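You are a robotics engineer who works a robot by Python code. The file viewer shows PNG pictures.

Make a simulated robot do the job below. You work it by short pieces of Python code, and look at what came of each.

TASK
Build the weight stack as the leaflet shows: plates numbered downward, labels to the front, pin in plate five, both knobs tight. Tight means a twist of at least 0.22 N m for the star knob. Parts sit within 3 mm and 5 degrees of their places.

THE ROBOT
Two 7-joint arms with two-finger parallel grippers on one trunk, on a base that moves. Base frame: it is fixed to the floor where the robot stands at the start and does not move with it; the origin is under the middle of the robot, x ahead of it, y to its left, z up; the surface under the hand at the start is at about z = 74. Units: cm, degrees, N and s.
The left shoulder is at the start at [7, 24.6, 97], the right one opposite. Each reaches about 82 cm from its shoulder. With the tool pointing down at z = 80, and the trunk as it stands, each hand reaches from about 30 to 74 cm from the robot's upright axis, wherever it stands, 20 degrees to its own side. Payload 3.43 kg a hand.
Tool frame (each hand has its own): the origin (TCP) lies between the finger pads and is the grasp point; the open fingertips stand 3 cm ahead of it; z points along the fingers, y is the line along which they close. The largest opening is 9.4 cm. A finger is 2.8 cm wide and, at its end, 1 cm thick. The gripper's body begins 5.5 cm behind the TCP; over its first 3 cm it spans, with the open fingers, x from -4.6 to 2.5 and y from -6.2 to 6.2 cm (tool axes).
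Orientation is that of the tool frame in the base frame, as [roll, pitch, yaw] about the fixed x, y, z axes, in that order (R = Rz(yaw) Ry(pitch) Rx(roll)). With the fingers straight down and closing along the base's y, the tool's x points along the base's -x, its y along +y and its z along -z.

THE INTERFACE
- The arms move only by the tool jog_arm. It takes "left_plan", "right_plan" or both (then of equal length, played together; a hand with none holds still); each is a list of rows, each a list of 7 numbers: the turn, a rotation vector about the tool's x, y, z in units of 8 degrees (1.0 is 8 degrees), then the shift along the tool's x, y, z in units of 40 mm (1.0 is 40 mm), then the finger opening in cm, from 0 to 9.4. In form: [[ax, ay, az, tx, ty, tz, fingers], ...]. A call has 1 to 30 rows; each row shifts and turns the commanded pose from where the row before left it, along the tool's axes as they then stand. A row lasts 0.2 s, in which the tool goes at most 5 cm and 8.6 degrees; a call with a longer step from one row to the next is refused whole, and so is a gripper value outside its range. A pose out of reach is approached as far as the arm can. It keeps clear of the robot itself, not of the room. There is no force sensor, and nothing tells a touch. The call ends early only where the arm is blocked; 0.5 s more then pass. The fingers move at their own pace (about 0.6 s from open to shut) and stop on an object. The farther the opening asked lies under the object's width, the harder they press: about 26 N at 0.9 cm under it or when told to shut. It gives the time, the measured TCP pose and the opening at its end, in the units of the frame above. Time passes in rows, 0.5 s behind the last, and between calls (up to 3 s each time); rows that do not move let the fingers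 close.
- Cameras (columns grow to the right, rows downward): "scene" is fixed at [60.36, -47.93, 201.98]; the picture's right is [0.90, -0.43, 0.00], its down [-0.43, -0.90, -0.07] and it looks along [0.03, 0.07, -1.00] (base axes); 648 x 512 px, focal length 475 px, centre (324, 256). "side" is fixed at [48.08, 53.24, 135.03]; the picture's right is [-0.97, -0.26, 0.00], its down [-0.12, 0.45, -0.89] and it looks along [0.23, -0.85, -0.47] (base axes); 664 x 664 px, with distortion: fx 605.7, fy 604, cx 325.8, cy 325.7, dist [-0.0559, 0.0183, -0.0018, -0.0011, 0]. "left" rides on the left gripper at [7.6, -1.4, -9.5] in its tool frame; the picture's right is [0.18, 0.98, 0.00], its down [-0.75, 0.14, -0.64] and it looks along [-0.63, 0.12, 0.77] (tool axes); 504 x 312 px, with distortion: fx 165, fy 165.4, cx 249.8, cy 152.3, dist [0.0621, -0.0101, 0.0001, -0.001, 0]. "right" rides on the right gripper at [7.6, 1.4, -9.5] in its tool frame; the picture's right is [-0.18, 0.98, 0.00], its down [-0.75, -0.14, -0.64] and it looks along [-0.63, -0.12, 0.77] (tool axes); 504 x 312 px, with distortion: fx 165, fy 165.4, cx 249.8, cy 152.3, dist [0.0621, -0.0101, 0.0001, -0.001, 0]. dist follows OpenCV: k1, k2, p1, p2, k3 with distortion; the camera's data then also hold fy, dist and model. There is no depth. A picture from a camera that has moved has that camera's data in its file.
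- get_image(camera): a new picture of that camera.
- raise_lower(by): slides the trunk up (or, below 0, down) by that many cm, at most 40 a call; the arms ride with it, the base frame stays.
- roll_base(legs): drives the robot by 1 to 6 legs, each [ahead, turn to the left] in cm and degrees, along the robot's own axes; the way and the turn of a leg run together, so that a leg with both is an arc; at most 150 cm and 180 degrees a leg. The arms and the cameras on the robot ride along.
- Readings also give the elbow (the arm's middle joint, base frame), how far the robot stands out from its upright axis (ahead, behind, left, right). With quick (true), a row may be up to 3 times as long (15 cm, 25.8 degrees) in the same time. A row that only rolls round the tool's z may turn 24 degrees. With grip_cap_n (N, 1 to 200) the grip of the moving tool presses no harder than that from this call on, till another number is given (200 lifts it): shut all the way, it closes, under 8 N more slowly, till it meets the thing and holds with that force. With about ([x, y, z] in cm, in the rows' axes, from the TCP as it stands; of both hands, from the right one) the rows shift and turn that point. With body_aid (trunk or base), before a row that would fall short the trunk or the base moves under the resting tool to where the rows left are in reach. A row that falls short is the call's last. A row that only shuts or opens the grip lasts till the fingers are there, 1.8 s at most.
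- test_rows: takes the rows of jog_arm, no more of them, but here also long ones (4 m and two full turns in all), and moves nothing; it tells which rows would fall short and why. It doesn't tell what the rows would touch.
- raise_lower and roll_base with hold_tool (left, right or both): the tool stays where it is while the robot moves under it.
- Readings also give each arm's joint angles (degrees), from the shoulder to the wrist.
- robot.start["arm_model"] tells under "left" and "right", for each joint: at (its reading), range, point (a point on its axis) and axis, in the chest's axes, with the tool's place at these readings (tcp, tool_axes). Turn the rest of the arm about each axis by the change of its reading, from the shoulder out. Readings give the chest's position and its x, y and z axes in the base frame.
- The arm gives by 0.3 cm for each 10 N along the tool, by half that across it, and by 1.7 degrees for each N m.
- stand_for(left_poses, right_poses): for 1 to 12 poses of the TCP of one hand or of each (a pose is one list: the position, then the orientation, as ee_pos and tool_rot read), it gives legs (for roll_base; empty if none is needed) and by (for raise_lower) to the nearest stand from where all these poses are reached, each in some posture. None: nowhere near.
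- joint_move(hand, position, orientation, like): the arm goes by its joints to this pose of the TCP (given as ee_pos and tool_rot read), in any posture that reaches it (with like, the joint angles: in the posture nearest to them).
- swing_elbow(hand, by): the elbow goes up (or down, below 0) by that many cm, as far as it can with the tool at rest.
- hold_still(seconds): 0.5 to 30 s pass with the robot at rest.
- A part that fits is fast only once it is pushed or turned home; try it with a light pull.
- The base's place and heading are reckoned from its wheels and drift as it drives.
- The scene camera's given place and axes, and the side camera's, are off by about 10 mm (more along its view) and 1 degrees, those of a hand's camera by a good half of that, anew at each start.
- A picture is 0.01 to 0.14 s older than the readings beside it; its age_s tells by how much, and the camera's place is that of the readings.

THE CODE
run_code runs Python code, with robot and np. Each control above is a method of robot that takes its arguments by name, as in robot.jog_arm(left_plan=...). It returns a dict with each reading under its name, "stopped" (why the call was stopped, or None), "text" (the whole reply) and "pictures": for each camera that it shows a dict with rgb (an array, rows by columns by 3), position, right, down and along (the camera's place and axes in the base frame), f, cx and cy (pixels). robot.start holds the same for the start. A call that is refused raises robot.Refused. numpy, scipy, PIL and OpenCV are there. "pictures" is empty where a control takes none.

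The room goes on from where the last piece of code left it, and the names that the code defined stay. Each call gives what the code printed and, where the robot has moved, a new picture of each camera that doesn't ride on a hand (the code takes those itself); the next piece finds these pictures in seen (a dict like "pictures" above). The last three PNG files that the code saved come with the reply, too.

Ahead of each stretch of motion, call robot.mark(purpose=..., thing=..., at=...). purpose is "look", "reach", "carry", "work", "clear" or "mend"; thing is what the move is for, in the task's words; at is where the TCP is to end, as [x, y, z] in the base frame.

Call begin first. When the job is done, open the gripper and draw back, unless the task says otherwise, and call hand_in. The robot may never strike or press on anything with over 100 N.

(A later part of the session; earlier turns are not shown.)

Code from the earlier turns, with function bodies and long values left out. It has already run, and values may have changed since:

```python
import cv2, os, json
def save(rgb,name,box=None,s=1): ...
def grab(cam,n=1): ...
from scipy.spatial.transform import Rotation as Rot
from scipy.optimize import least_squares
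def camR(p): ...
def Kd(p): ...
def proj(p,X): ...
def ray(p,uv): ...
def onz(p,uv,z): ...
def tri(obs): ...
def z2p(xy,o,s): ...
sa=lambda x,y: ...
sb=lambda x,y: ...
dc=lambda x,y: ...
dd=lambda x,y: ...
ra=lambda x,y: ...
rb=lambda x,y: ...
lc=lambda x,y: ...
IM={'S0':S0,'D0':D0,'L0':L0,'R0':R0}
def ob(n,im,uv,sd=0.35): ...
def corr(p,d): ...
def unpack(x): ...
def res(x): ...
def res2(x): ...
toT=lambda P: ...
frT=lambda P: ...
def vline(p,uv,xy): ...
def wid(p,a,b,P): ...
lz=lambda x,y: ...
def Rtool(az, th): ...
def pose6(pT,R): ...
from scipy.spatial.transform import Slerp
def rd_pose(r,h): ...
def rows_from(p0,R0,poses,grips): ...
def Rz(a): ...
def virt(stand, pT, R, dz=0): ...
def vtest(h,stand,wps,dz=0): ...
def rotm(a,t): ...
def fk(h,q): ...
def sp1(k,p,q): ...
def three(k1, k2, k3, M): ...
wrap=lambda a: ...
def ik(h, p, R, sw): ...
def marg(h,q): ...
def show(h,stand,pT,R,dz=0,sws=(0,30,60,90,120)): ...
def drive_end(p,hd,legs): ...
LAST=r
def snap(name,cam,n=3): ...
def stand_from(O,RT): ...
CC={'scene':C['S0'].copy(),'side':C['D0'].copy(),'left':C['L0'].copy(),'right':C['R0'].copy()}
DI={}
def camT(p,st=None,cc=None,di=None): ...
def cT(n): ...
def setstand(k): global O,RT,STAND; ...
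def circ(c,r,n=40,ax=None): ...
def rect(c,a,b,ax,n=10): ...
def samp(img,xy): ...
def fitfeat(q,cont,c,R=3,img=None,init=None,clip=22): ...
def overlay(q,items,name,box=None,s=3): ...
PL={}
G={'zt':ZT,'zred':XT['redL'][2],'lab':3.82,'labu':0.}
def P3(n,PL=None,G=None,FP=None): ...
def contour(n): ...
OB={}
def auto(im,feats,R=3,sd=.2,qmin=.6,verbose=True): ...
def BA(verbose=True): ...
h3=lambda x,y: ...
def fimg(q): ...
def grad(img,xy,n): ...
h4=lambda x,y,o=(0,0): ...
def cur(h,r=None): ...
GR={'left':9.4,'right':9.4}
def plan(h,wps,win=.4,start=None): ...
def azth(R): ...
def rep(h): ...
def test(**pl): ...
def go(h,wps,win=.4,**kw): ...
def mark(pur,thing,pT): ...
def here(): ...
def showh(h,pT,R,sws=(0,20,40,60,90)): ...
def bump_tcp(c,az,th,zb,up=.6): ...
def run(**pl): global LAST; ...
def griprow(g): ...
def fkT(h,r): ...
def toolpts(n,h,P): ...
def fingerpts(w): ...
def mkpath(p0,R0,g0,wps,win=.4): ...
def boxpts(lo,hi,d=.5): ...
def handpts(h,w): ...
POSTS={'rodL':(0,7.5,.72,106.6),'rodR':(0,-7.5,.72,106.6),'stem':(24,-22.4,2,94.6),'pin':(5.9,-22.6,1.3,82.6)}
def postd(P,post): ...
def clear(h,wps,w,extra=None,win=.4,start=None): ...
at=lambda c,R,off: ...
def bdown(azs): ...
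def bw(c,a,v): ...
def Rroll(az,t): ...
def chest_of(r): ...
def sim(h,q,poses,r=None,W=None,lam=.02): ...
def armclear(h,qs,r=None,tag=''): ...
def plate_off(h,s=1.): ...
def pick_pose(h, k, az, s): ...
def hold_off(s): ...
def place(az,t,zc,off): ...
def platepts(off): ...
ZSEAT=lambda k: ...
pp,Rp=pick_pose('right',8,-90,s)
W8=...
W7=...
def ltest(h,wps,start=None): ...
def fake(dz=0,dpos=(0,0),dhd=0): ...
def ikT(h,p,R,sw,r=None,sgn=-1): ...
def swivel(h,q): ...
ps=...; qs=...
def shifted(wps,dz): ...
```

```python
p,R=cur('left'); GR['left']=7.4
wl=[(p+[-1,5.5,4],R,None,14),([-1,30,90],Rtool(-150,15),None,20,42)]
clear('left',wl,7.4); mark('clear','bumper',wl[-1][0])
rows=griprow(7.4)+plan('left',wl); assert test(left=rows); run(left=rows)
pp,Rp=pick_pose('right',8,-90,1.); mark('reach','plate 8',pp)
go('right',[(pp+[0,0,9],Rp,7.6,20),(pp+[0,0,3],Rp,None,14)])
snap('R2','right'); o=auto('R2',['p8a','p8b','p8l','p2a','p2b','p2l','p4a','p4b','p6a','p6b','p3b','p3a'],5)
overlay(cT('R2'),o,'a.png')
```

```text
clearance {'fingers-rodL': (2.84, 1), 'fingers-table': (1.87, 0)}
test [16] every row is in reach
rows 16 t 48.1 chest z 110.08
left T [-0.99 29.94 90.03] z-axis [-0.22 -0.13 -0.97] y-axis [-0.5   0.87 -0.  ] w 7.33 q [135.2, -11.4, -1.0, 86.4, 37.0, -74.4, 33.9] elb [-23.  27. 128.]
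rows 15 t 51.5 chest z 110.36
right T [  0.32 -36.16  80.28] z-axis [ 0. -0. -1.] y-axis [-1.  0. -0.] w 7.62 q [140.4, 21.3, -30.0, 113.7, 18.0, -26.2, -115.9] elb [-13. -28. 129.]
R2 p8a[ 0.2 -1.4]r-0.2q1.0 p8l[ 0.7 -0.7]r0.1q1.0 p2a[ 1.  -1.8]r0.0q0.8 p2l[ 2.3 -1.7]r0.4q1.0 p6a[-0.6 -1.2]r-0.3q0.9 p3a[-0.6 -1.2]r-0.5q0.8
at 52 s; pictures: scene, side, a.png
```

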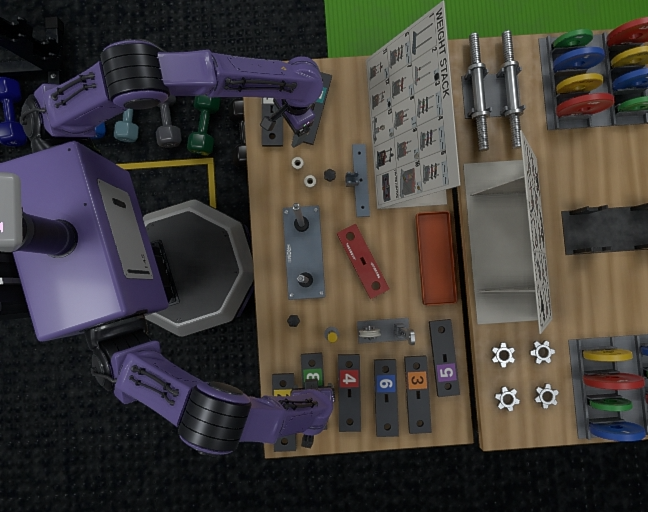

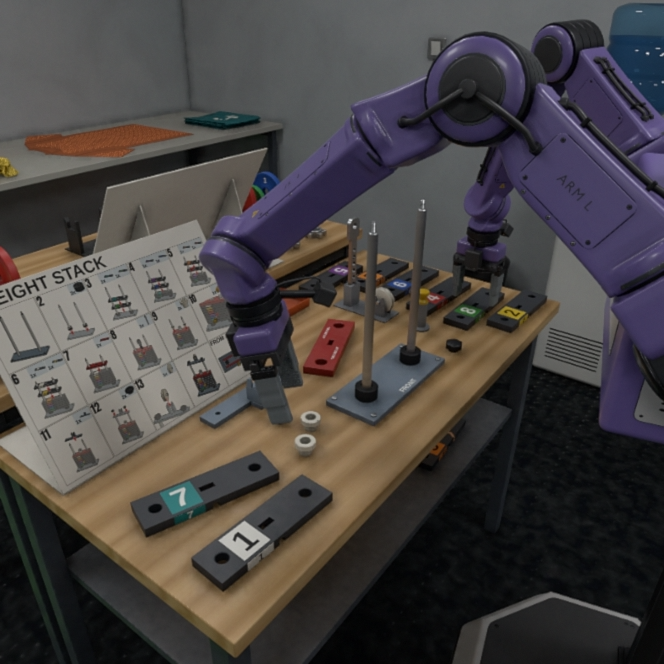

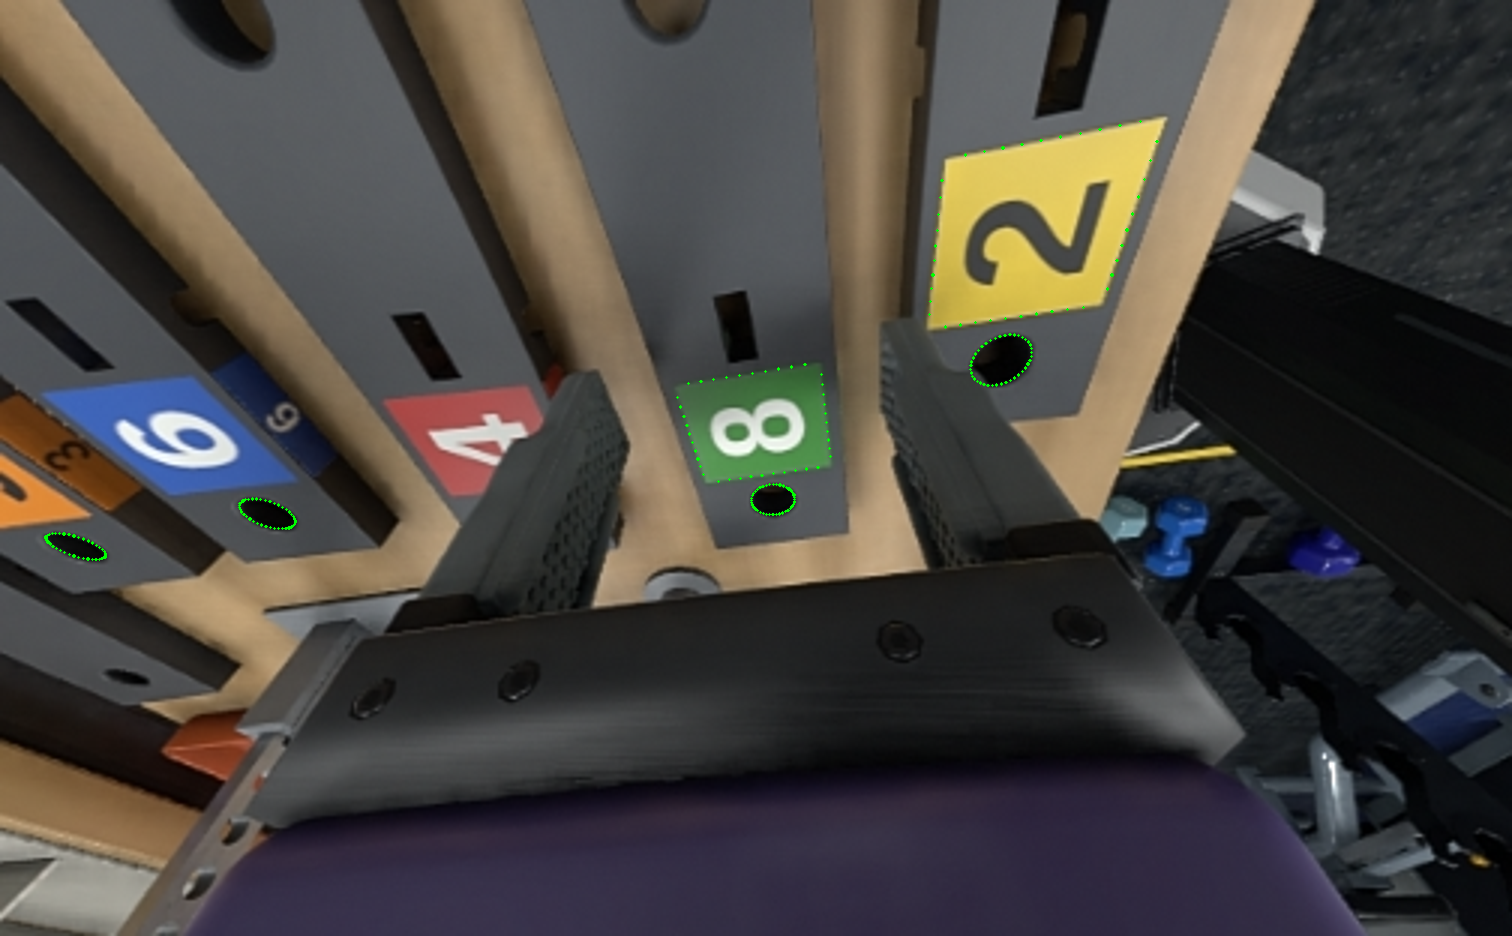

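```python
auto('R2',['p8s','p2s','p4s','p6s','p4l','p6l'],3,qmin=.7); BA(False)
o=auto('R2',['p8a','p8l','p2a','p2l','p6a','p3a','p8s','p2s','p4s','p6s'],1.5,qmin=.7); OB['R2'].pop('p4l',None); OB['R2'].pop('p6l',None)
BA(); print(DI['R2'],PL[8])
def plate_outline(c,R,n=24):
    return np.vstack([rect(c,2.8,10,R,n)[0],circ(c+7.5*R[:,1],.9)[0],circ(c-7.5*R[:,1],.9)[0],rect(c,.5,1.05,R,6)[0]])
q=cT('R2'); its=[]
for k in(8,2,4,6): its.append(proj(q,plate_outline(np.r_[PL[k][:2],G['zt']],Rz(PL[k][2]))))
overlay(q,its+[(toolpts('R2','right',fingerpts(7.62)),'red')],'a.png')
```

```text
R2 p2s[ 2.3 -2.3]r-0.0q0.8 p4s[-0.2 -0.7]r-0.3q0.8 p6s[-0.9 -0.7]r-0.3q0.8 p6l[-1.  -0.7]r0.1q1.0
R2 p8a[-0.2 -0.6]r-0.3q1.0 p8l[0.1 0.2]r-0.0q1.0 p2a[-0.3 -0.7]r-0.1q0.9 p2l[ 0.5 -0. ]r0.0q1.0 p6a[ 0.1 -0.5]r-0.4q1.0 p3a[ 0.  -0.4]r-0.6q0.8 p8s[-0.1  0.2]r-0.3q0.7 p2s[ 0. -0.]r-0.1q0.7 p4s[-1.  -1.2]r-0.3q0.8 p6s[0.1 0.3]r-0.4q0.8
chi2 149 of 516
left [-0.52 -0.01 -0.36  0.73 -0.33  0.07] sd [0.08 0.05 0.12 0.05 0.05 0.07]
right [ 0.06 -0.06  0.1  -0.2   0.59 -0.18] sd [0.06 0.1  0.11 0.09 0.07 0.07]
stand [ 60.01 -39.07 -22.34] sd [0.06 0.06 0.1 ] {'zt': 75.47, 'zred': 75.48, 'lab': 3.76, 'labu': 0.01, 'su': 4.04, 'sv': 11.22, 'zs': 75.28, 'ztip': 106.52} sd zt 0.12
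[-0.01  0.01  0.02 -0.04 -0.   -0.02] [  0.23 -37.16   0.03]
at 52 s; pictures: a.png
```

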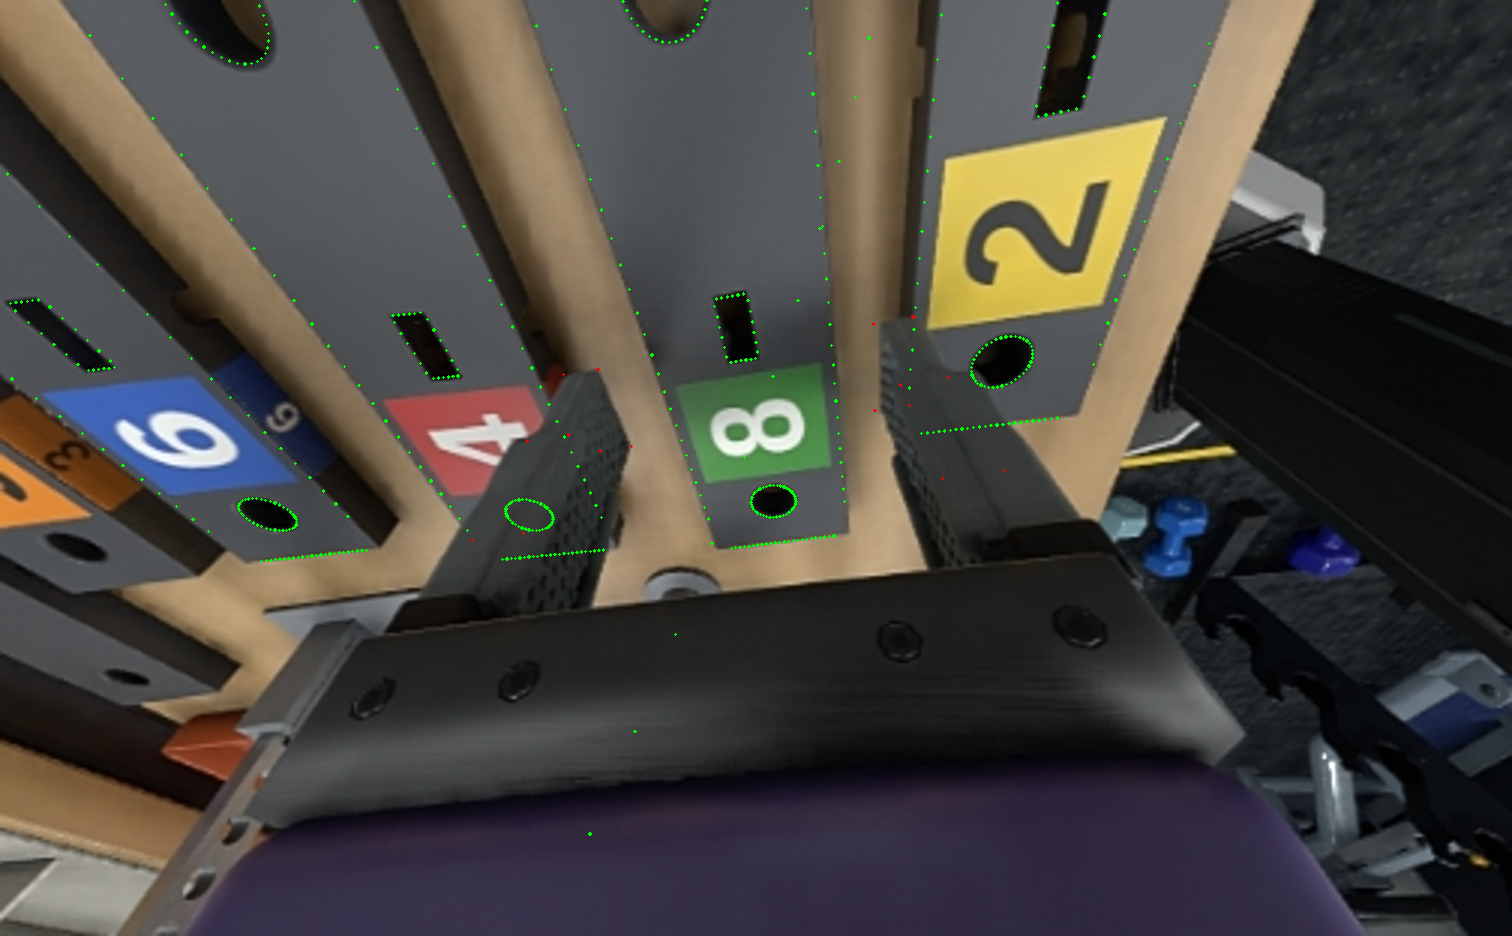

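```python
ZB=74.03; ZG=ZB+3.3
def camtool(n,h):
    # camera in the tool frame, from the fixed mount and its correction
    s=1 if h=='right' else -1; Rc=Rot.from_euler('xyz',[-39.9,0,90+s*10.6],degrees=True).as_matrix(); q={k:IM[n][k] for k in('f','cx','cy','fy','dist','rgb')}
    q['position']=MNT[h]+Rc@CC[h][:3]; q['right'],q['down'],q['along']=(Rc@Rot.from_rotvec(np.radians(CC[h][3:])).as_matrix()).T; return q
MNT={}
for h in('left','right'):
    A=[(lambda t,R:np.r_[R.T@(p['position']-t),Rot.from_matrix(R.T@camR(p)).as_euler('xyz',degrees=True)])(*rd_pose(p['rd'],h)) for p in IM.values() if p['cam']==h and 'rd' in p]
    print(h,len(A),np.mean(A,0),np.std(A,0)); MNT[h]=np.mean(A,0)[:3]
MNT['right']=(MNT['left']*[1,-1,1]*12+MNT['right']*3)/15; MNT['left']=MNT['right']*[1,-1,1]
def gmask(n,h):
    q=camtool(n,h); w=IM[n]['rd'][h+'_width']+.1; m=np.zeros(q['rgb'].shape[:2],np.uint8)
    for lo,hi in(([-1.4,w/2,0],[1.4,w/2+1.1,3]),([-1.4,-w/2-1.1,0],[1.4,-w/2,3]),([-1.7,w/2,-5.5],[1.7,w/2+1.8,0]),([-1.7,-w/2-1.8,-5.5],[1.7,-w/2,0]),([-2.5,-5,-10],[2.4,5,-5.3])):
        cv2.fillConvexPoly(m,cv2.convexHull(np.round(proj(q,boxpts(lo,hi,1))).astype(np.int32)),1)
    return cv2.dilate(m,np.ones((5,5)))>0
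def edgefit(q,P,TG,pose,x0,sd0,mask=None,ws=(5,2.5,1.3,1),thr=6):
    img=fimg(q); x=np.array(x0,float); H,W=img.shape
    for w in ws:
        c,R=pose(x); X_=P@R.T+c; uv=proj(q,X_); t=proj(q,X_+.01*TG@R.T)-uv; n=np.c_[t[:,1],-t[:,0]]; n/=np.linalg.norm(n,axis=1)[:,None]
        cz=(X_-q['position'])@camR(q); ok=(uv[:,0]>2)&(uv[:,0]<W-3)&(uv[:,1]>2)&(uv[:,1]<H-3)&(cz[:,2]>1)&(np.hypot(cz[:,0],cz[:,1])<1.9*cz[:,2])
        if mask is not None: ok[ok]=~mask[np.round(uv[ok,1]).astype(int),np.round(uv[ok,0]).astype(int)]
        s=np.linspace(-w,w,41); gm=grad(img,uv[:,None]+s[None,:,None]*n[:,None],n[:,None]); k=(gm*(1-.3*(s/w)**2)).argmax(1); ok&=(k>0)&(k<40)&(gm.max(1)>thr); e=uv+s[k][:,None]*n
        def r(x):
            c,R=pose(x); return np.r_[((proj(q,P[ok]@R.T+c)-e[ok])*n[ok]).sum(1)/.4,(x-x0)/sd0]
        x=least_squares(r,x,loss='soft_l1' if w>2 else 'cauchy').x
    rr=r(x)[:ok.sum()]*.4; c,R=pose(x); return x,c,R,e[ok],(int(ok.sum()),round(float(np.median(abs(rr))),2))
def plate_model(k):
    I=np.eye(3); o=np.zeros(3); hr=1.15 if k=='red' else .9
    parts=[rect(o,2.8,10,I,36),rect(o,.5,1.05,I,8),circ(o+[0,7.5,0],hr),circ(o-[0,7.5,0],hr)]
    P,T=parts[0]; keep=np.r_[np.ones(36),np.arange(36)%3==0,np.ones(36),np.arange(36)%3==0]>0; parts[0]=(P[keep],T[keep])
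    if k!='red': parts.append(rect(o+[0,3.76,0],2.42,2.22,I,14))
    return np.vstack([p for p,t in parts]),np.vstack([t for p,t in parts])
def inhand(n,h,k,c0,R0,name='a.png',sd=(.3,.3,.05,1,1,1)):
    q=camtool(n,h); P,TG=plate_model(k)
    x,c,R,e,st=edgefit(q,P,TG,lambda x:(c0+R0@x[:3],R0@Rot.from_rotvec(np.radians(x[3:])).as_matrix()),np.zeros(6),np.array(sd),gmask(n,h))
    print('in hand: change',x,'fit',st,'top centre in tool',c)
    if name: overlay(q,[e],name)
    return c,R
pp,Rp=pick_pose('right',8,-90,0.); mark('reach','plate 8',pp)
run(right=plan('right',[(pp+[0,0,2.4],Rp,6.9,4),(pp,Rp,None,5)])); print(pp)
assert np.linalg.norm(cur('right')[0]-pp)<.4
run(right=griprow(0)); assert 5.2<LAST['right_width']<5.8
snap('R3','right'); p,R=cur('right'); HC,HR=inhand('R3','right',8,R.T@(np.r_[PL[8][:2],G['zt']]-p),R.T@Rz(PL[8][2]))
```

```text
left 13 [  7.63  -1.42  -9.52 -39.92   0.    79.37] [0.09 0.07 0.1  0.06 0.08 0.07]
right 3 [  7.65   1.51  -9.37 -39.87  -0.03 100.57] [0.04 0.04 0.03 0.02 0.08 0.  ]
rows 6 t 53.0 chest z 110.36
right T [  0.2  -37.03  77.37] z-axis [-0. -0. -1.] y-axis [-1.   -0.01  0.  ] w 6.9 q [135.9, 25.4, -28.5, 110.7, 16.3, -23.2, -117.8] elb [-12. -30. 127.]
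[  0.23 -37.16  77.33]
rows 1 t 54.0 chest z 110.35
right T [  0.21 -37.02  77.39] z-axis [ 0. -0. -1.] y-axis [-1. -0. -0.] w 5.8 q [135.9, 25.4, -28.6, 110.8, 16.3, -23.1, -117.8] elb [-12. -30. 127.]
Traceback (most recent call last):
  File "code38", line 43, in <module>
    run(right=griprow(0)); assert 5.2<LAST['right_width']<5.8
                                  ^^^^^^^^^^^^^^^^^^^^^^^^^^^
AssertionError
at 54 s; pictures: scene, side
```

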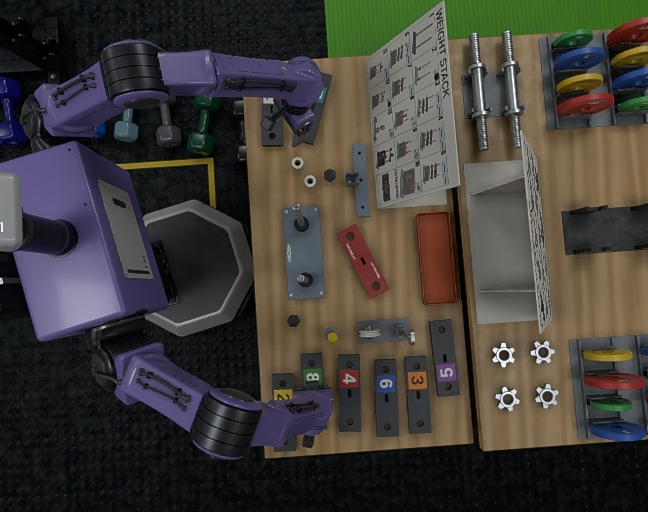

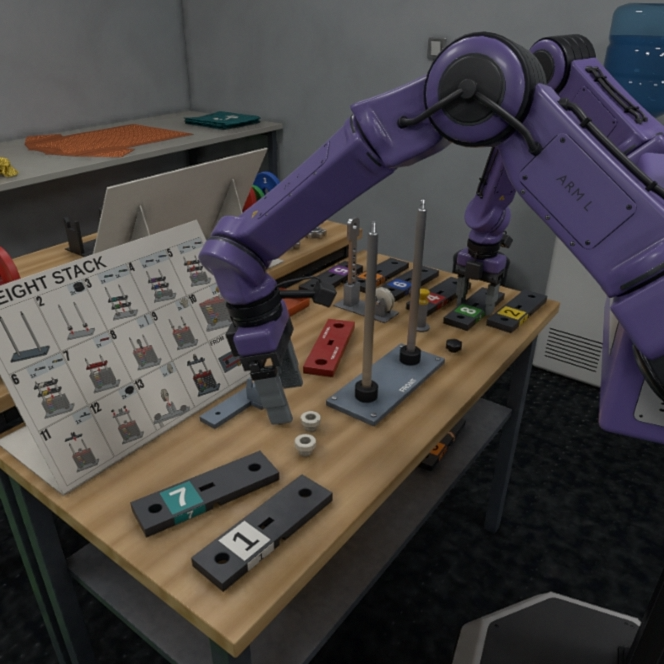

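```python
snap('R3','right'); p,R=cur('right'); HC,HR=inhand('R3','right',8,R.T@(np.r_[PL[8][:2],G['zt']]-p),R.T@Rz(PL[8][2]))
save(IM['R3']['rgb'],'b.png',(180,70,330,200),8)
```

```text
in hand: change [-0.07  0.02  0.35 -1.18 -1.45 -0.51] fit (146, 0.22) top centre in tool [0.12 0.06 1.57]
at 54 s; pictures: a.png, b.png
```

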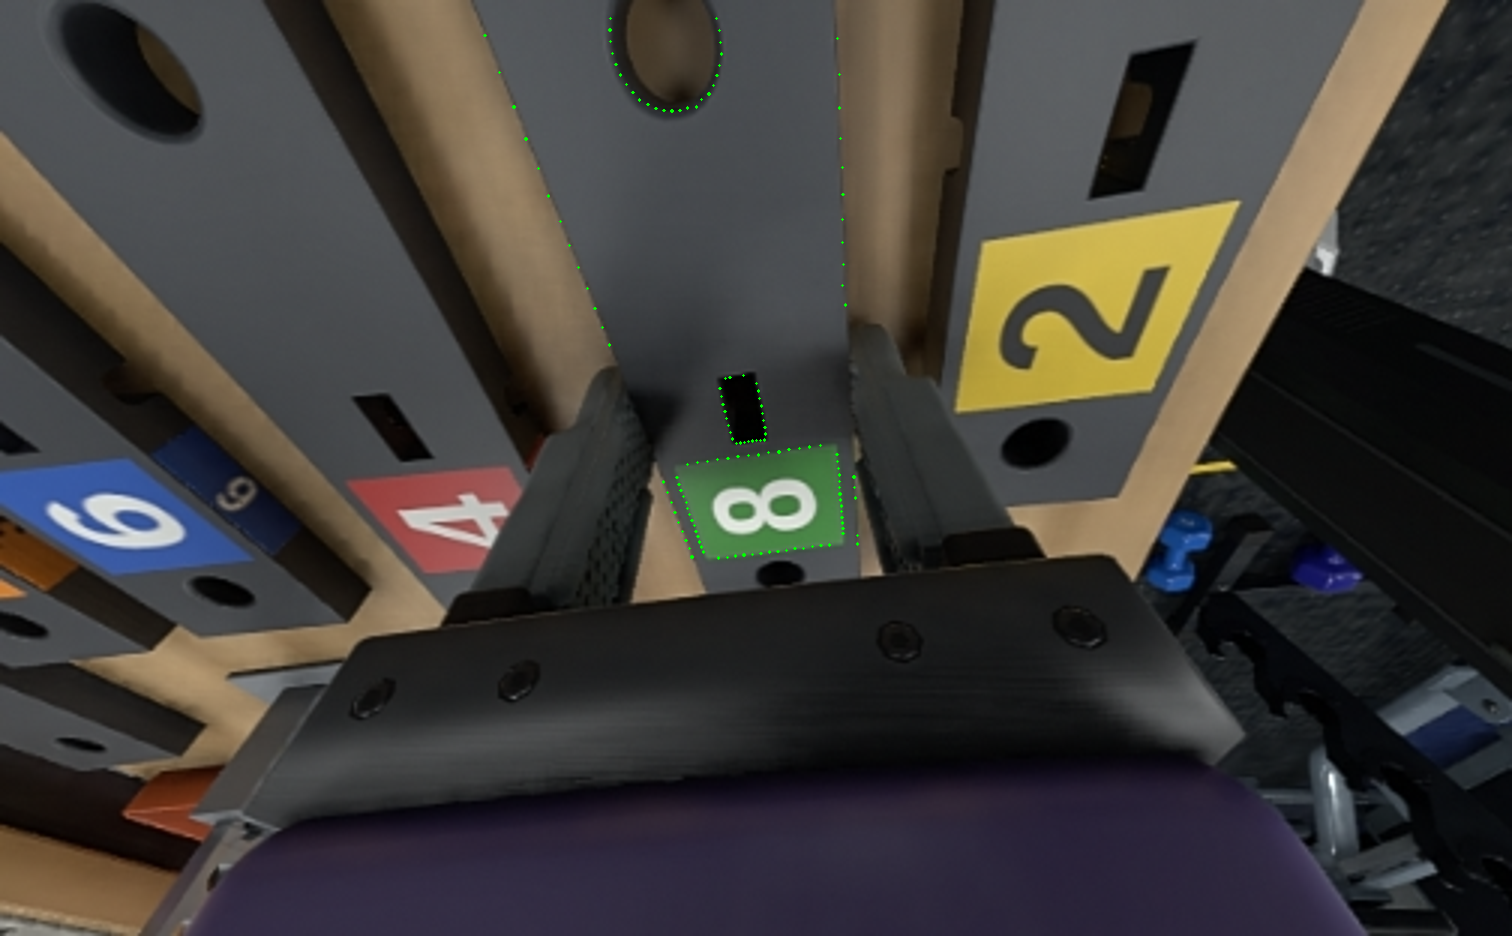

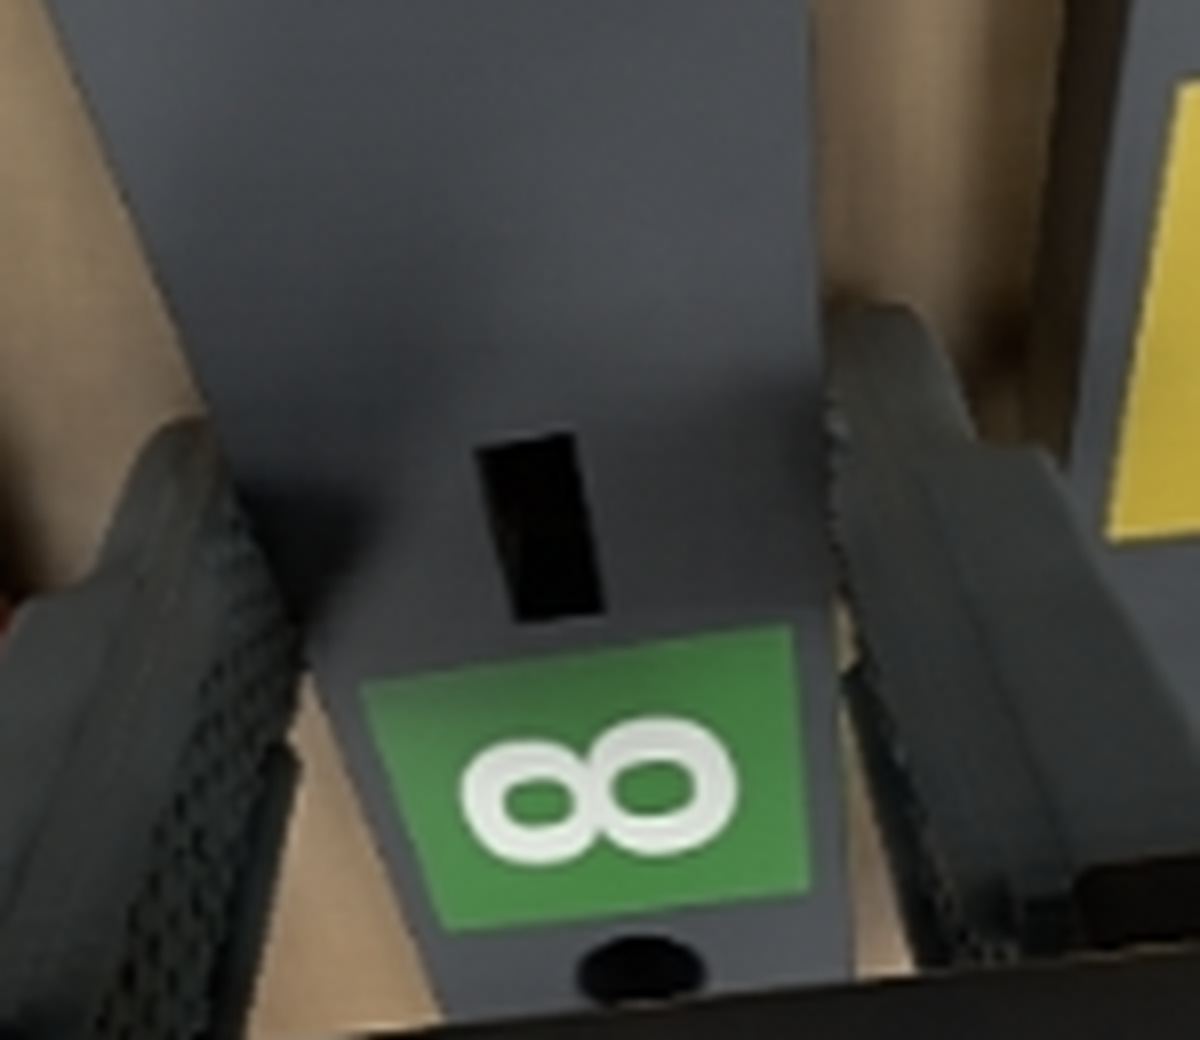

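```python
def P3(n,PL=None,G=None,FP=None):
    PL=PL or globals()['PL']; G=G or globals()['G']; FP=FP or globals()['FP']; hd=G['hd']
    if n in FP: return FP[n]
    if n[:3]=='scr': return np.array([G['su']*(1 if n[3]=='B' else -1),G['sv']*(1 if n[4]=='L' else -1),G['zs']])
    if n[:3]=='rod': return np.array([0,hd if n[3]=='L' else -hd,G['ztip']])
    k='red' if n[:3]=='red' else int(n[1]); f=n[-1]; u,v,a=PL[k]; c,s=np.cos(np.radians(a)),np.sin(np.radians(a))
    x,y={'a':(0,hd),'b':(0,-hd),'L':(0,hd),'R':(0,-hd),'l':(G['labu'],G['lab']),'s':(0,0)}[f]
    return np.array([u+c*x-s*y,v+s*x+c*y,G['zred'] if k=='red' else G['zt']-(G['hz'] if f in 'ab' else 0)])
G['hd']=7.5; G['hz']=0.05
auto('R3',['p2a','p2l','p2s','p4a','p4b','p4s','p6a','p8l'],2,qmin=.7); OB['R3'].pop('p8l',None)
BA(); print(DI['R3'])
def offs(n,k,mask):
    q=cT(n); img=fimg(q); c=np.r_[PL[k][:2],G['zt']]; R=Rz(PL[k][2]); out={}
    for nm,(x,y0,y1,ax) in dict(edgeB=(2.8,-9,9,0),edgeF=(-2.8,-9,9,0),labB=(2.42,1.9,5.6,0),labF=(-2.42,1.9,5.6,0),lab0=(1.54,-2,2,1),lab1=(5.98,-2,2,1),slB=(.5,-.8,.8,0),slF=(-.5,-.8,.8,0),sl0=(-1.05,-.35,.35,1),sl1=(1.05,-.35,.35,1),end=(10,-2.4,2.4,1)).items():
        res=[]
        for y in np.linspace(y0,y1,25):
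            s=np.linspace(-.25,.25,51); Pl=np.c_[x+s,np.full(51,y),np.zeros(51)] if ax==0 else np.c_[np.full(51,y),x+s,np.zeros(51)]
            uv=proj(q,Pl@R.T+c)
            if not((uv>2).all() and (uv[:,0]<501).all() and (uv[:,1]<309).all()) or mask[uv[:,1].astype(int),uv[:,0].astype(int)].any(): continue
            d=uv[-1]-uv[0]; g=grad(img,uv,d/np.linalg.norm(d))
            if g.max()>6 and 0<g.argmax()<50: res.append(x+s[g.argmax()])
        if len(res)>5: out[nm]=round(float(np.median(res)),2)
    print(n,k,out)
for n,k in(('R2',8),('R2',2),('R2',4),('R3',8),('R3',2),('R3',4),('R1',8),('R1',4),('R0',2)): offs(n,k,gmask(n,'right'))
offs('L2',7,gmask('L2','left'))
```

```text
R3 p2a[-0.2 -0.2]r-0.2q0.9 p2l[0.1 0.4]r-0.0q1.0 p2s[ 0.2 -1.9]r-0.0q0.8 p4b[2.2 1.2]r-0.4q0.8 p4s[-0.6 -0.1]r-0.3q0.8 p6a[-0.6  0.4]r-0.4q0.8 p8l[0.5 0.4]r-0.0q1.0
chi2 147 of 534
left [-0.53  0.02 -0.39  0.74 -0.29  0.07] sd [0.08 0.05 0.12 0.05 0.05 0.07]
right [ 0.1   0.08  0.08  0.04  0.6  -0.15] sd [0.06 0.09 0.1  0.08 0.07 0.06]
stand [ 60.   -39.03 -22.36] sd [0.06 0.05 0.1 ] {'zt': 75.59, 'zred': 75.51, 'lab': 3.78, 'labu': 0.0, 'su': 4.04, 'sv': 11.22, 'zs': 75.31, 'ztip': 106.54, 'hd': 7.49, 'hz': 0.11} sd zt 0.12
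  outliers R2 [('p4s', [0.4, 0.9])]
  outliers R3 [('p2s', [-0.2, 1.6])]
[ 0.01 -0.01 -0.01  0.03 -0.01  0.  ]
R2 8 {'edgeB': 2.9, 'edgeF': -2.93, 'labB': 2.42, 'labF': -2.42, 'lab0': 1.56, 'lab1': 5.97, 'slB': 0.47, 'slF': -0.48, 'sl0': -1.13, 'sl1': 1.05}
R2 2 {'edgeB': 2.88, 'edgeF': -2.88, 'labB': 2.41, 'labF': -2.43, 'lab0': 1.55, 'lab1': 5.99, 'slB': 0.49, 'slF': -0.5, 'sl1': 1.06}
R2 4 {'edgeB': 2.88, 'edgeF': -2.9, 'labB': 2.41, 'lab0': 1.58, 'slB': 0.46, 'slF': -0.48, 'sl0': -1.1, 'sl1': 1.07}
R3 8 {'edgeB': 2.84, 'edgeF': -2.96, 'labB': 2.37, 'labF': -2.46, 'lab0': 1.58, 'slB': 0.44, 'slF': -0.53, 'sl0': -1.11, 'sl1': 1.07}
R3 2 {'edgeB': 2.89, 'edgeF': -2.86, 'labB': 2.42, 'labF': -2.41, 'lab0': 1.57, 'lab1': 6.0, 'slB': 0.52, 'slF': -0.48, 'sl0': -1.11, 'sl1': 1.07, 'end': 9.94}
R3 4 {'edgeB': 2.86, 'edgeF': -2.9, 'labB': 2.42, 'lab0': 1.61, 'slB': 0.46, 'slF': -0.48, 'sl0': -1.09, 'sl1': 1.08}
R1 8 {'edgeB': 2.98, 'labB': 2.44, 'lab0': 1.58, 'lab1': 6.03, 'slB': 0.45, 'slF': -0.44, 'sl0': -1.05, 'sl1': 1.08, 'end': 9.99}
R1 4 {'edgeB': 2.9, 'edgeF': -2.87, 'labB': 2.43, 'labF': -2.43, 'lab0': 1.57, 'lab1': 6.05, 'slB': 0.47, 'slF': -0.5, 'sl0': -1.04, 'sl1': 1.09, 'end': 9.99}
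R0 2 {'edgeB': 2.9, 'edgeF': -2.87, 'labB': 2.46, 'labF': -2.38, 'lab0': 1.54, 'lab1': 6.0, 'slB': 0.49, 'slF': -0.46, 'sl0': -1.05, 'sl1': 1.1}
L2 7 {'edgeB': 2.88, 'edgeF': -2.89, 'labB': 2.42, 'labF': -2.42, 'lab0': 1.64, 'lab1': 6.07, 'slB': 0.46, 'slF': -0.49, 'sl0': -1.06, 'sl1': 1.11}
at 54 s; pictures: none, as the robot has not moved
```

```python
OB['R2'].pop('p4s',None); OB['R3'].pop('p2s',None); OB['R3'].pop('p4b',None)
def plate_model(k):
    I=np.eye(3); o=np.zeros(3); hr=1.15 if k=='red' else .9
    parts=[rect(o,2.9,10,I,36),rect(o,.48,1.09,I,8),circ(o+[0,7.5,-.11],hr),circ(o-[0,7.5,.11],hr)]
    P,T=parts[0]; keep=np.r_[np.ones(36),np.arange(36)%3==0,np.ones(36),np.arange(36)%3==0]>0; parts[0]=(P[keep],T[keep])
    if k!='red': parts.append(rect(o+[0,3.78,0],2.42,2.21,I,14))
    return np.vstack([p for p,t in parts]),np.vstack([t for p,t in parts])
BA(); PT_=1.5
p,R=cur('right'); HC,HR=inhand('R3','right',8,R.T@(np.r_[PL[8][:2],G['zt']]-p),R.T@Rz(PL[8][2]),None)
HC0,HR0=HC.copy(),HR.copy()
def ppose(c,roll=0,yaw=0):
    # TCP pose that puts the held plate's middle at c, square to the stack, rolled toward the robot
    Rp_=Rot.from_euler('y',-roll,degrees=True).as_matrix()@Rz(yaw); R=Rp_@HR.T; return np.array(c,float)-R@(HC-HR[:,2]*PT_/2),R
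def pload(): return boxpts([-2.9,-10,-PT_],[2.9,10,0],1)@HR.T+HC
ZH=108.7
W=[(p+[0,0,4],R,None,10),(*ppose([12,-15,109]),None,22),(*ppose([5,-3,109.3]),None,18),(*ppose([0,0,ZH]),None,10)]
DN=[(*ppose([0,0,104.3]),None,4),(*ppose([0,0,101.5],6),None,5),(*ppose([0,0,78.7],6),None,10)]
clear('right',W,5.8,pload())
if ltest('right',W+DN):
    mark('carry','plate 8',DN[-1][0]); go('right',W); print(W[-1][0])
    snap('R4','right'); HC,HR=inhand('R4','right',8,HC,HR,None)
    q=cT('R4'); overlay(q,[(proj(q,[P3(n) for n in('scrFL','scrBL','scrFR','scrBR','rodRtip','rodLtip')]),'red')],'a.png')
```

```text
chi2 112 of 528
left [-0.54  0.01 -0.37  0.74 -0.3   0.07] sd [0.08 0.05 0.12 0.05 0.05 0.07]
right [ 0.08  0.04  0.1  -0.04  0.62 -0.15] sd [0.06 0.1  0.1  0.09 0.07 0.06]
stand [ 60.01 -39.05 -22.35] sd [0.06 0.05 0.1 ] {'zt': 75.57, 'zred': 75.49, 'lab': 3.77, 'labu': 0.0, 'su': 4.04, 'sv': 11.22, 'zs': 75.29, 'ztip': 106.52, 'hd': 7.5, 'hz': 0.1} sd zt 0.12
in hand: change [-0.06  0.11  0.13 -0.3   0.03 -0.24] fit (141, 0.11) top centre in tool [0.03 0.05 1.69]
clearance {'fingers-table': (0.48, 0), 'load-table': (0.25, 0), 'load-pin': (0.41, 4), 'fingers-rodR': (2.47, 15), 'load-rodR': (1.15, 19), 'load-rodL': (1.15, 19)}
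right every row is in reach
rows 20 t 59.2 chest z 110.22
right T [  0.22  -0.28 111.1 ] z-axis [-0.    0.01 -1.  ] y-axis [-1.   -0.01  0.  ] w 5.8 q [169.7, 1.2, 20.1, 99.5, 19.8, -84.3, -31.2] elb [-27. -19. 138.]
[  0.04   0.02 111.14]
in hand: change [ 0.02 -0.04  0.02  0.61  1.45  0.51] fit (136, 0.12) top centre in tool [0.07 0.03 1.67]
at 59 s; pictures: scene, side, a.png
```

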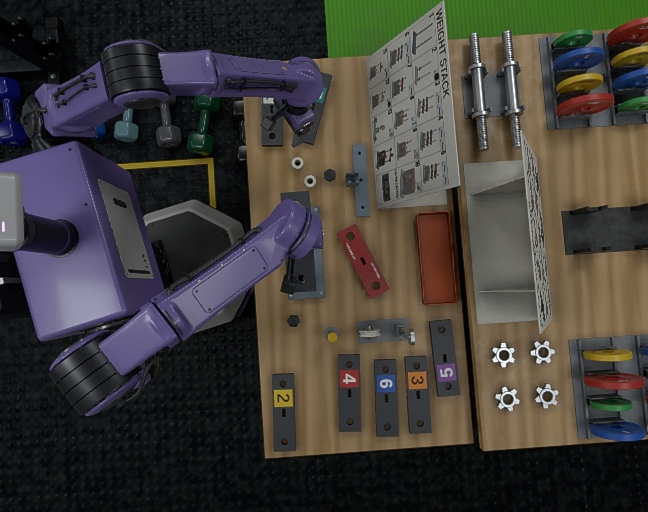

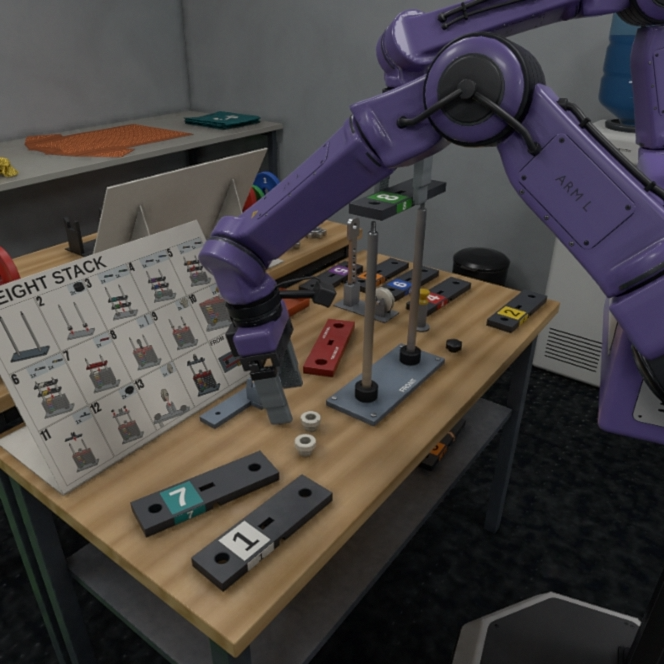

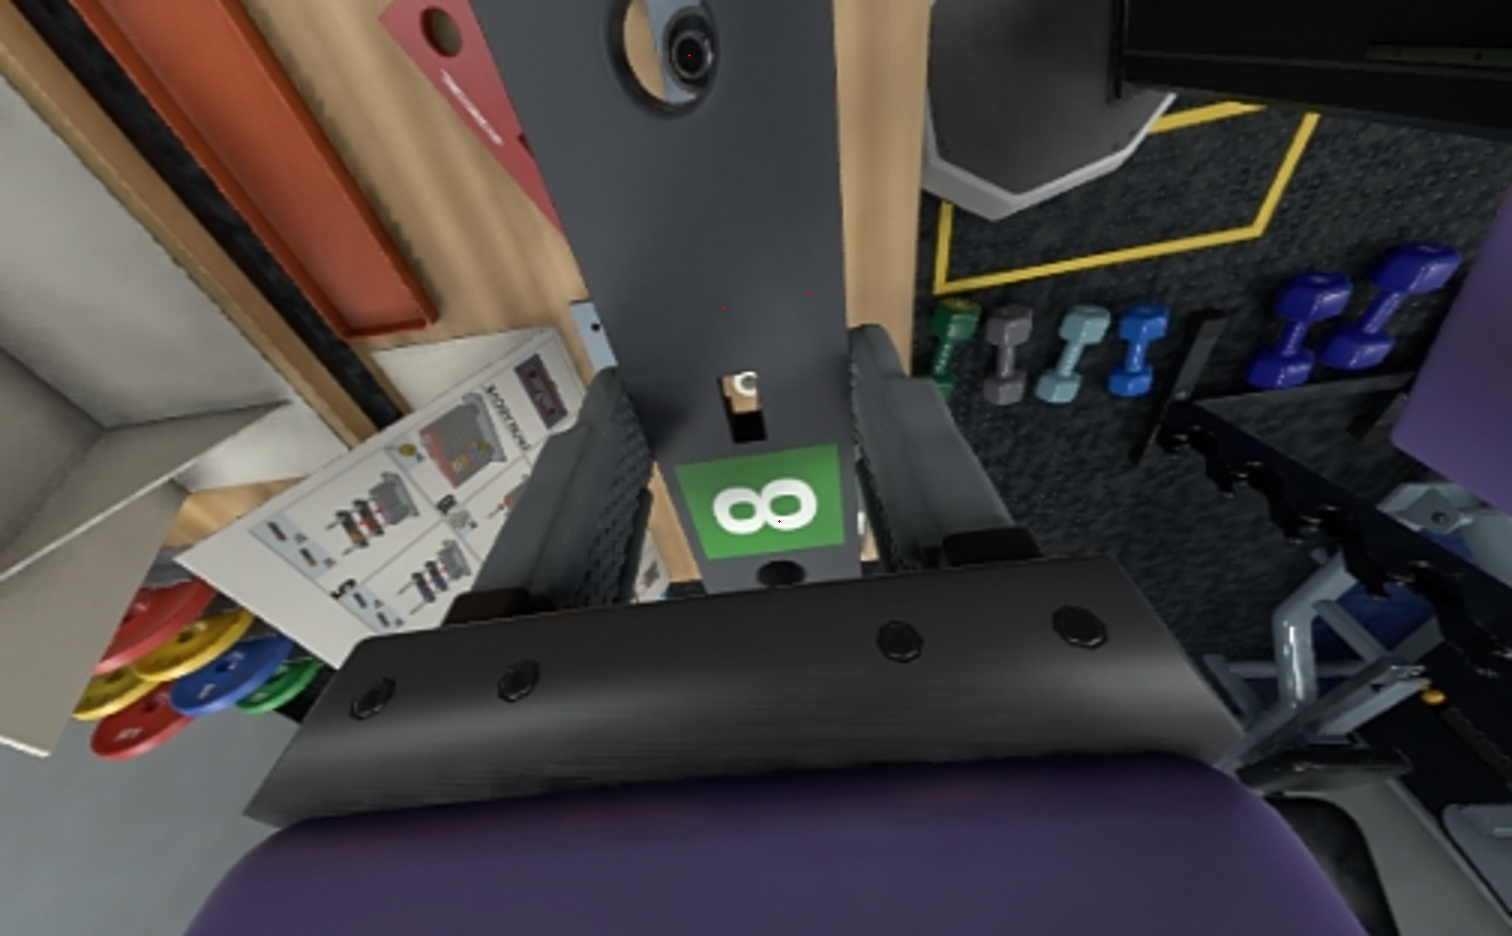

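```python
def toolfromcam(n,h):
    q=cT(n); t=camtool(n,h); R=camR(q)@camR(t).T; return q['position']-R@t['position'],R
def inhand(n,h,k,c0,R0,name=None):
    q=camtool(n,h); P,TG=plate_model(k); R0=np.round(R0)
    x,c,R,e,st=edgefit(q,P,TG,lambda x:(c0+R0@x[:3],R0@Rot.from_rotvec(np.radians(x[3:])).as_matrix()),np.zeros(6),np.array([.3,.3,.1,1,.05,.1]),gmask(n,h))
    print('in hand: change',x,'fit',st,'top centre in tool',c)
    if name: overlay(q,[e],name)
    return c,R
print(inhand('R3','right',8,HC0,HR0)[0]); HC,HR=inhand('R4','right',8,HC,HR)
p,R=cur('right'); p2,R2=toolfromcam('R4','right'); print(p,p2,Rot.from_matrix(R2@R.T).as_rotvec(degrees=True),fkT('right',LAST)[0])
for pp_,RR in((p,R),(p2,R2)): print([ (pp_+RR@(HC+HR@[0,s*7.5,-.75])).round(2) for s in(1,-1)])
q=cT('R4'); tip=np.array([0,-7.5,106.65]); f=fitfeat(q,circ(tip,.36),tip,3); print('tip',onz(q,f['uv'],106.65),f['dr'],f['q'])
overlay(q,[f['cont'],(proj(q,circ(np.array([0,-7.5,104.7]),.7)[0]),'red')],'a.png',(195,0,255,45),18)
D=grab('side',6); save(D['rgb'],'b.png',(340,165,460,255),9)
```

```text
in hand: change [-0.    0.   -0.   -0.21  0.   -0.46] fit (141, 0.13) top centre in tool [0.02 0.05 1.7 ]
[0.02 0.05 1.7 ]
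in hand: change [-0.01  0.03 -0.04  0.42  0.01  0.06] fit (134, 0.14) top centre in tool [0.04 0.04 1.71]
[  0.22  -0.28 111.1 ] [  0.18  -0.23 111.14] [-0.03  0.02  0.  ] [  0.28  -0.19 111.24]
[array([  0.11,   7.2 , 108.74]), array([  0.25,  -7.8 , 108.55])]
[array([  0.07,   7.25, 108.77]), array([  0.2 ,  -7.75, 108.59])]
tip [[ -0.03  -7.56 106.65]] -0.45674486550825527 0.675
at 59 s; pictures: a.png, b.png
```

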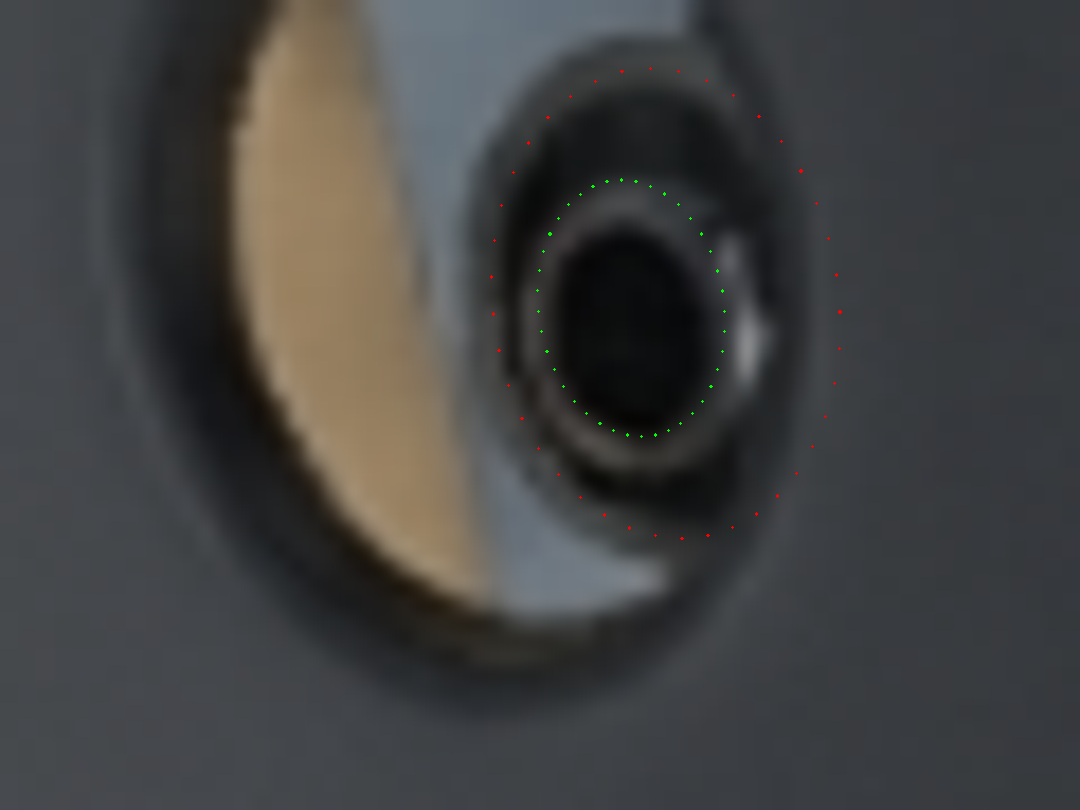

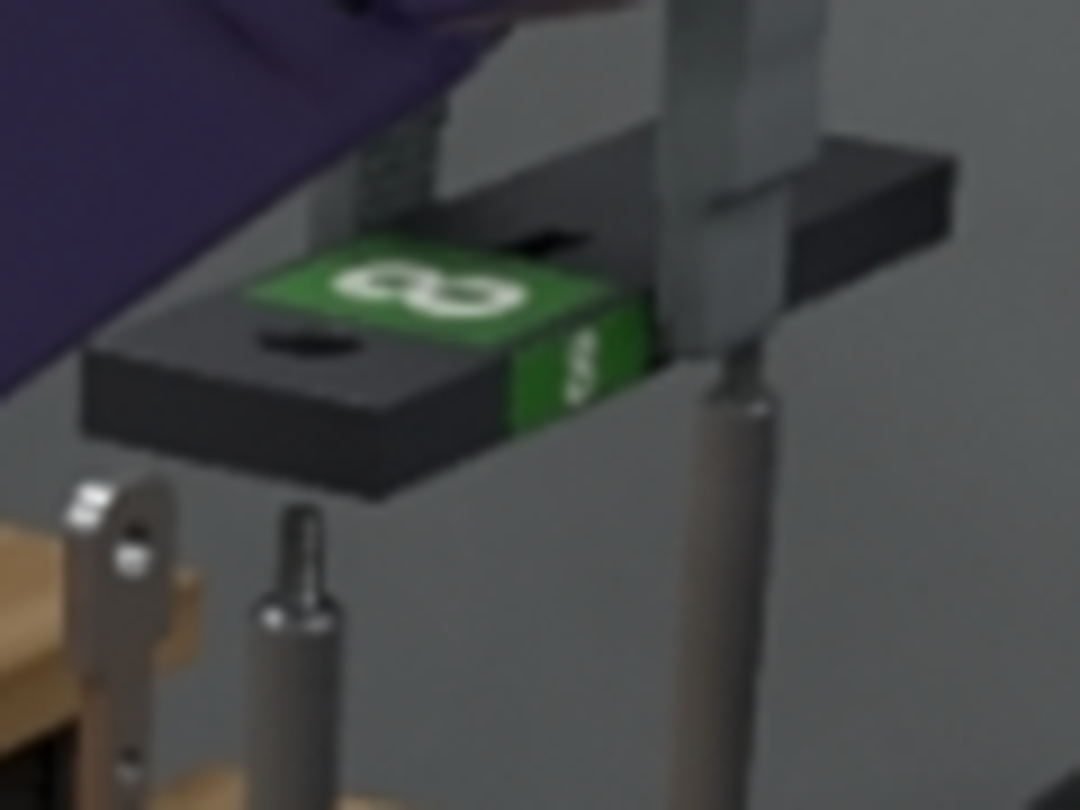

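```python
EST={}
_cur=cur if 'cur0' not in globals() else cur0
cur0=_cur
def cur(h,r=None):
    if r is None and h in EST and EST[h][0]==LAST['clock']: return EST[h][1]
    return cur0(h,r)
def look(n,h):
    snap(n,h); p,R=toolfromcam(n,h); p0,R0=cur0(h); EST[h]=(LAST['clock'],(.7*p+.3*p0,R)); return cT(n)
EST['right']=(LAST['clock'],(p2,R2))
def clear(h,wps,w,extra=None,win=.4,start=None,need=.8,skip=()):
    p,R=start or cur(h); ps,_=mkpath(p,R,0,wps,win); hp=handpts(h,w); best={}
    if extra is not None: hp['load']=extra
    fine=[]
    for (p1,R1) in ps:
        sl=Slerp([0,1],Rot.from_matrix([R,R1])); fine+=[(p+(p1-p)*t,sl(t).as_matrix()) for t in(.25,.5,.75,1)]; p,R=p1,R1
    for i,(p,R) in enumerate(fine):
        for k,P in hp.items():
            W=P@R.T+p
            for n,post in POSTS.items():
                d=postd(W,post)
                if d<best.get((k,n),(3,))[0]: best[k,n]=(round(d,2),i//4)
            if W[:,2].min()-ZB<best.get((k,'table'),(3,))[0]: best[k,'table']=(round(W[:,2].min()-ZB,2),i//4)
    print('clearance',{a+'-'+b:(float(v[0]),v[1]) for (a,b),v in best.items()})
    bad=[a+'-'+b for (a,b),v in best.items() if b!='table' and v[0]<need and a+'-'+b not in skip]
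    if bad: raise RuntimeError('too close: %s'%bad)
POSTS['rodL']=(0,7.5,.76,106.7); POSTS['rodR']=(0,-7.5,.76,106.7)
HR=np.round(HR)@Rz(-.2)
t1=ppose([0,0,104.55])
go('right',[(*ppose([0,0,108]),None,3),(*t1,None,3.5)]); print('err',cur('right')[0]-t1[0])
q=look('R5','right'); inhand('R5','right',8,HC,HR); print('err cam',cur('right')[0]-t1[0])
save(q['rgb'],'a.png',(180,0,330,210),6); D=grab('side',4); save(D['rgb'],'b.png',(340,165,460,275),9)
```

```text
rows 9 t 61.2 chest z 110.22
right T [  0.02   0.04 107.06] z-axis [-0.    0.01 -1.  ] y-axis [-1.   -0.01  0.  ] w 5.8 q [167.4, 0.3, 20.1, 103.9, 16.5, -75.9, -33.6] elb [-26. -18. 138.]
err [-0.01 -0.    0.05]
in hand: change [ 0.    0.01 -0.01  0.16  0.01  0.05] fit (134, 0.11) top centre in tool [0.03 0.03 1.71]
err cam [ 0.04  0.08 -0.01]
at 61 s; pictures: scene, side, a.png, b.png
```

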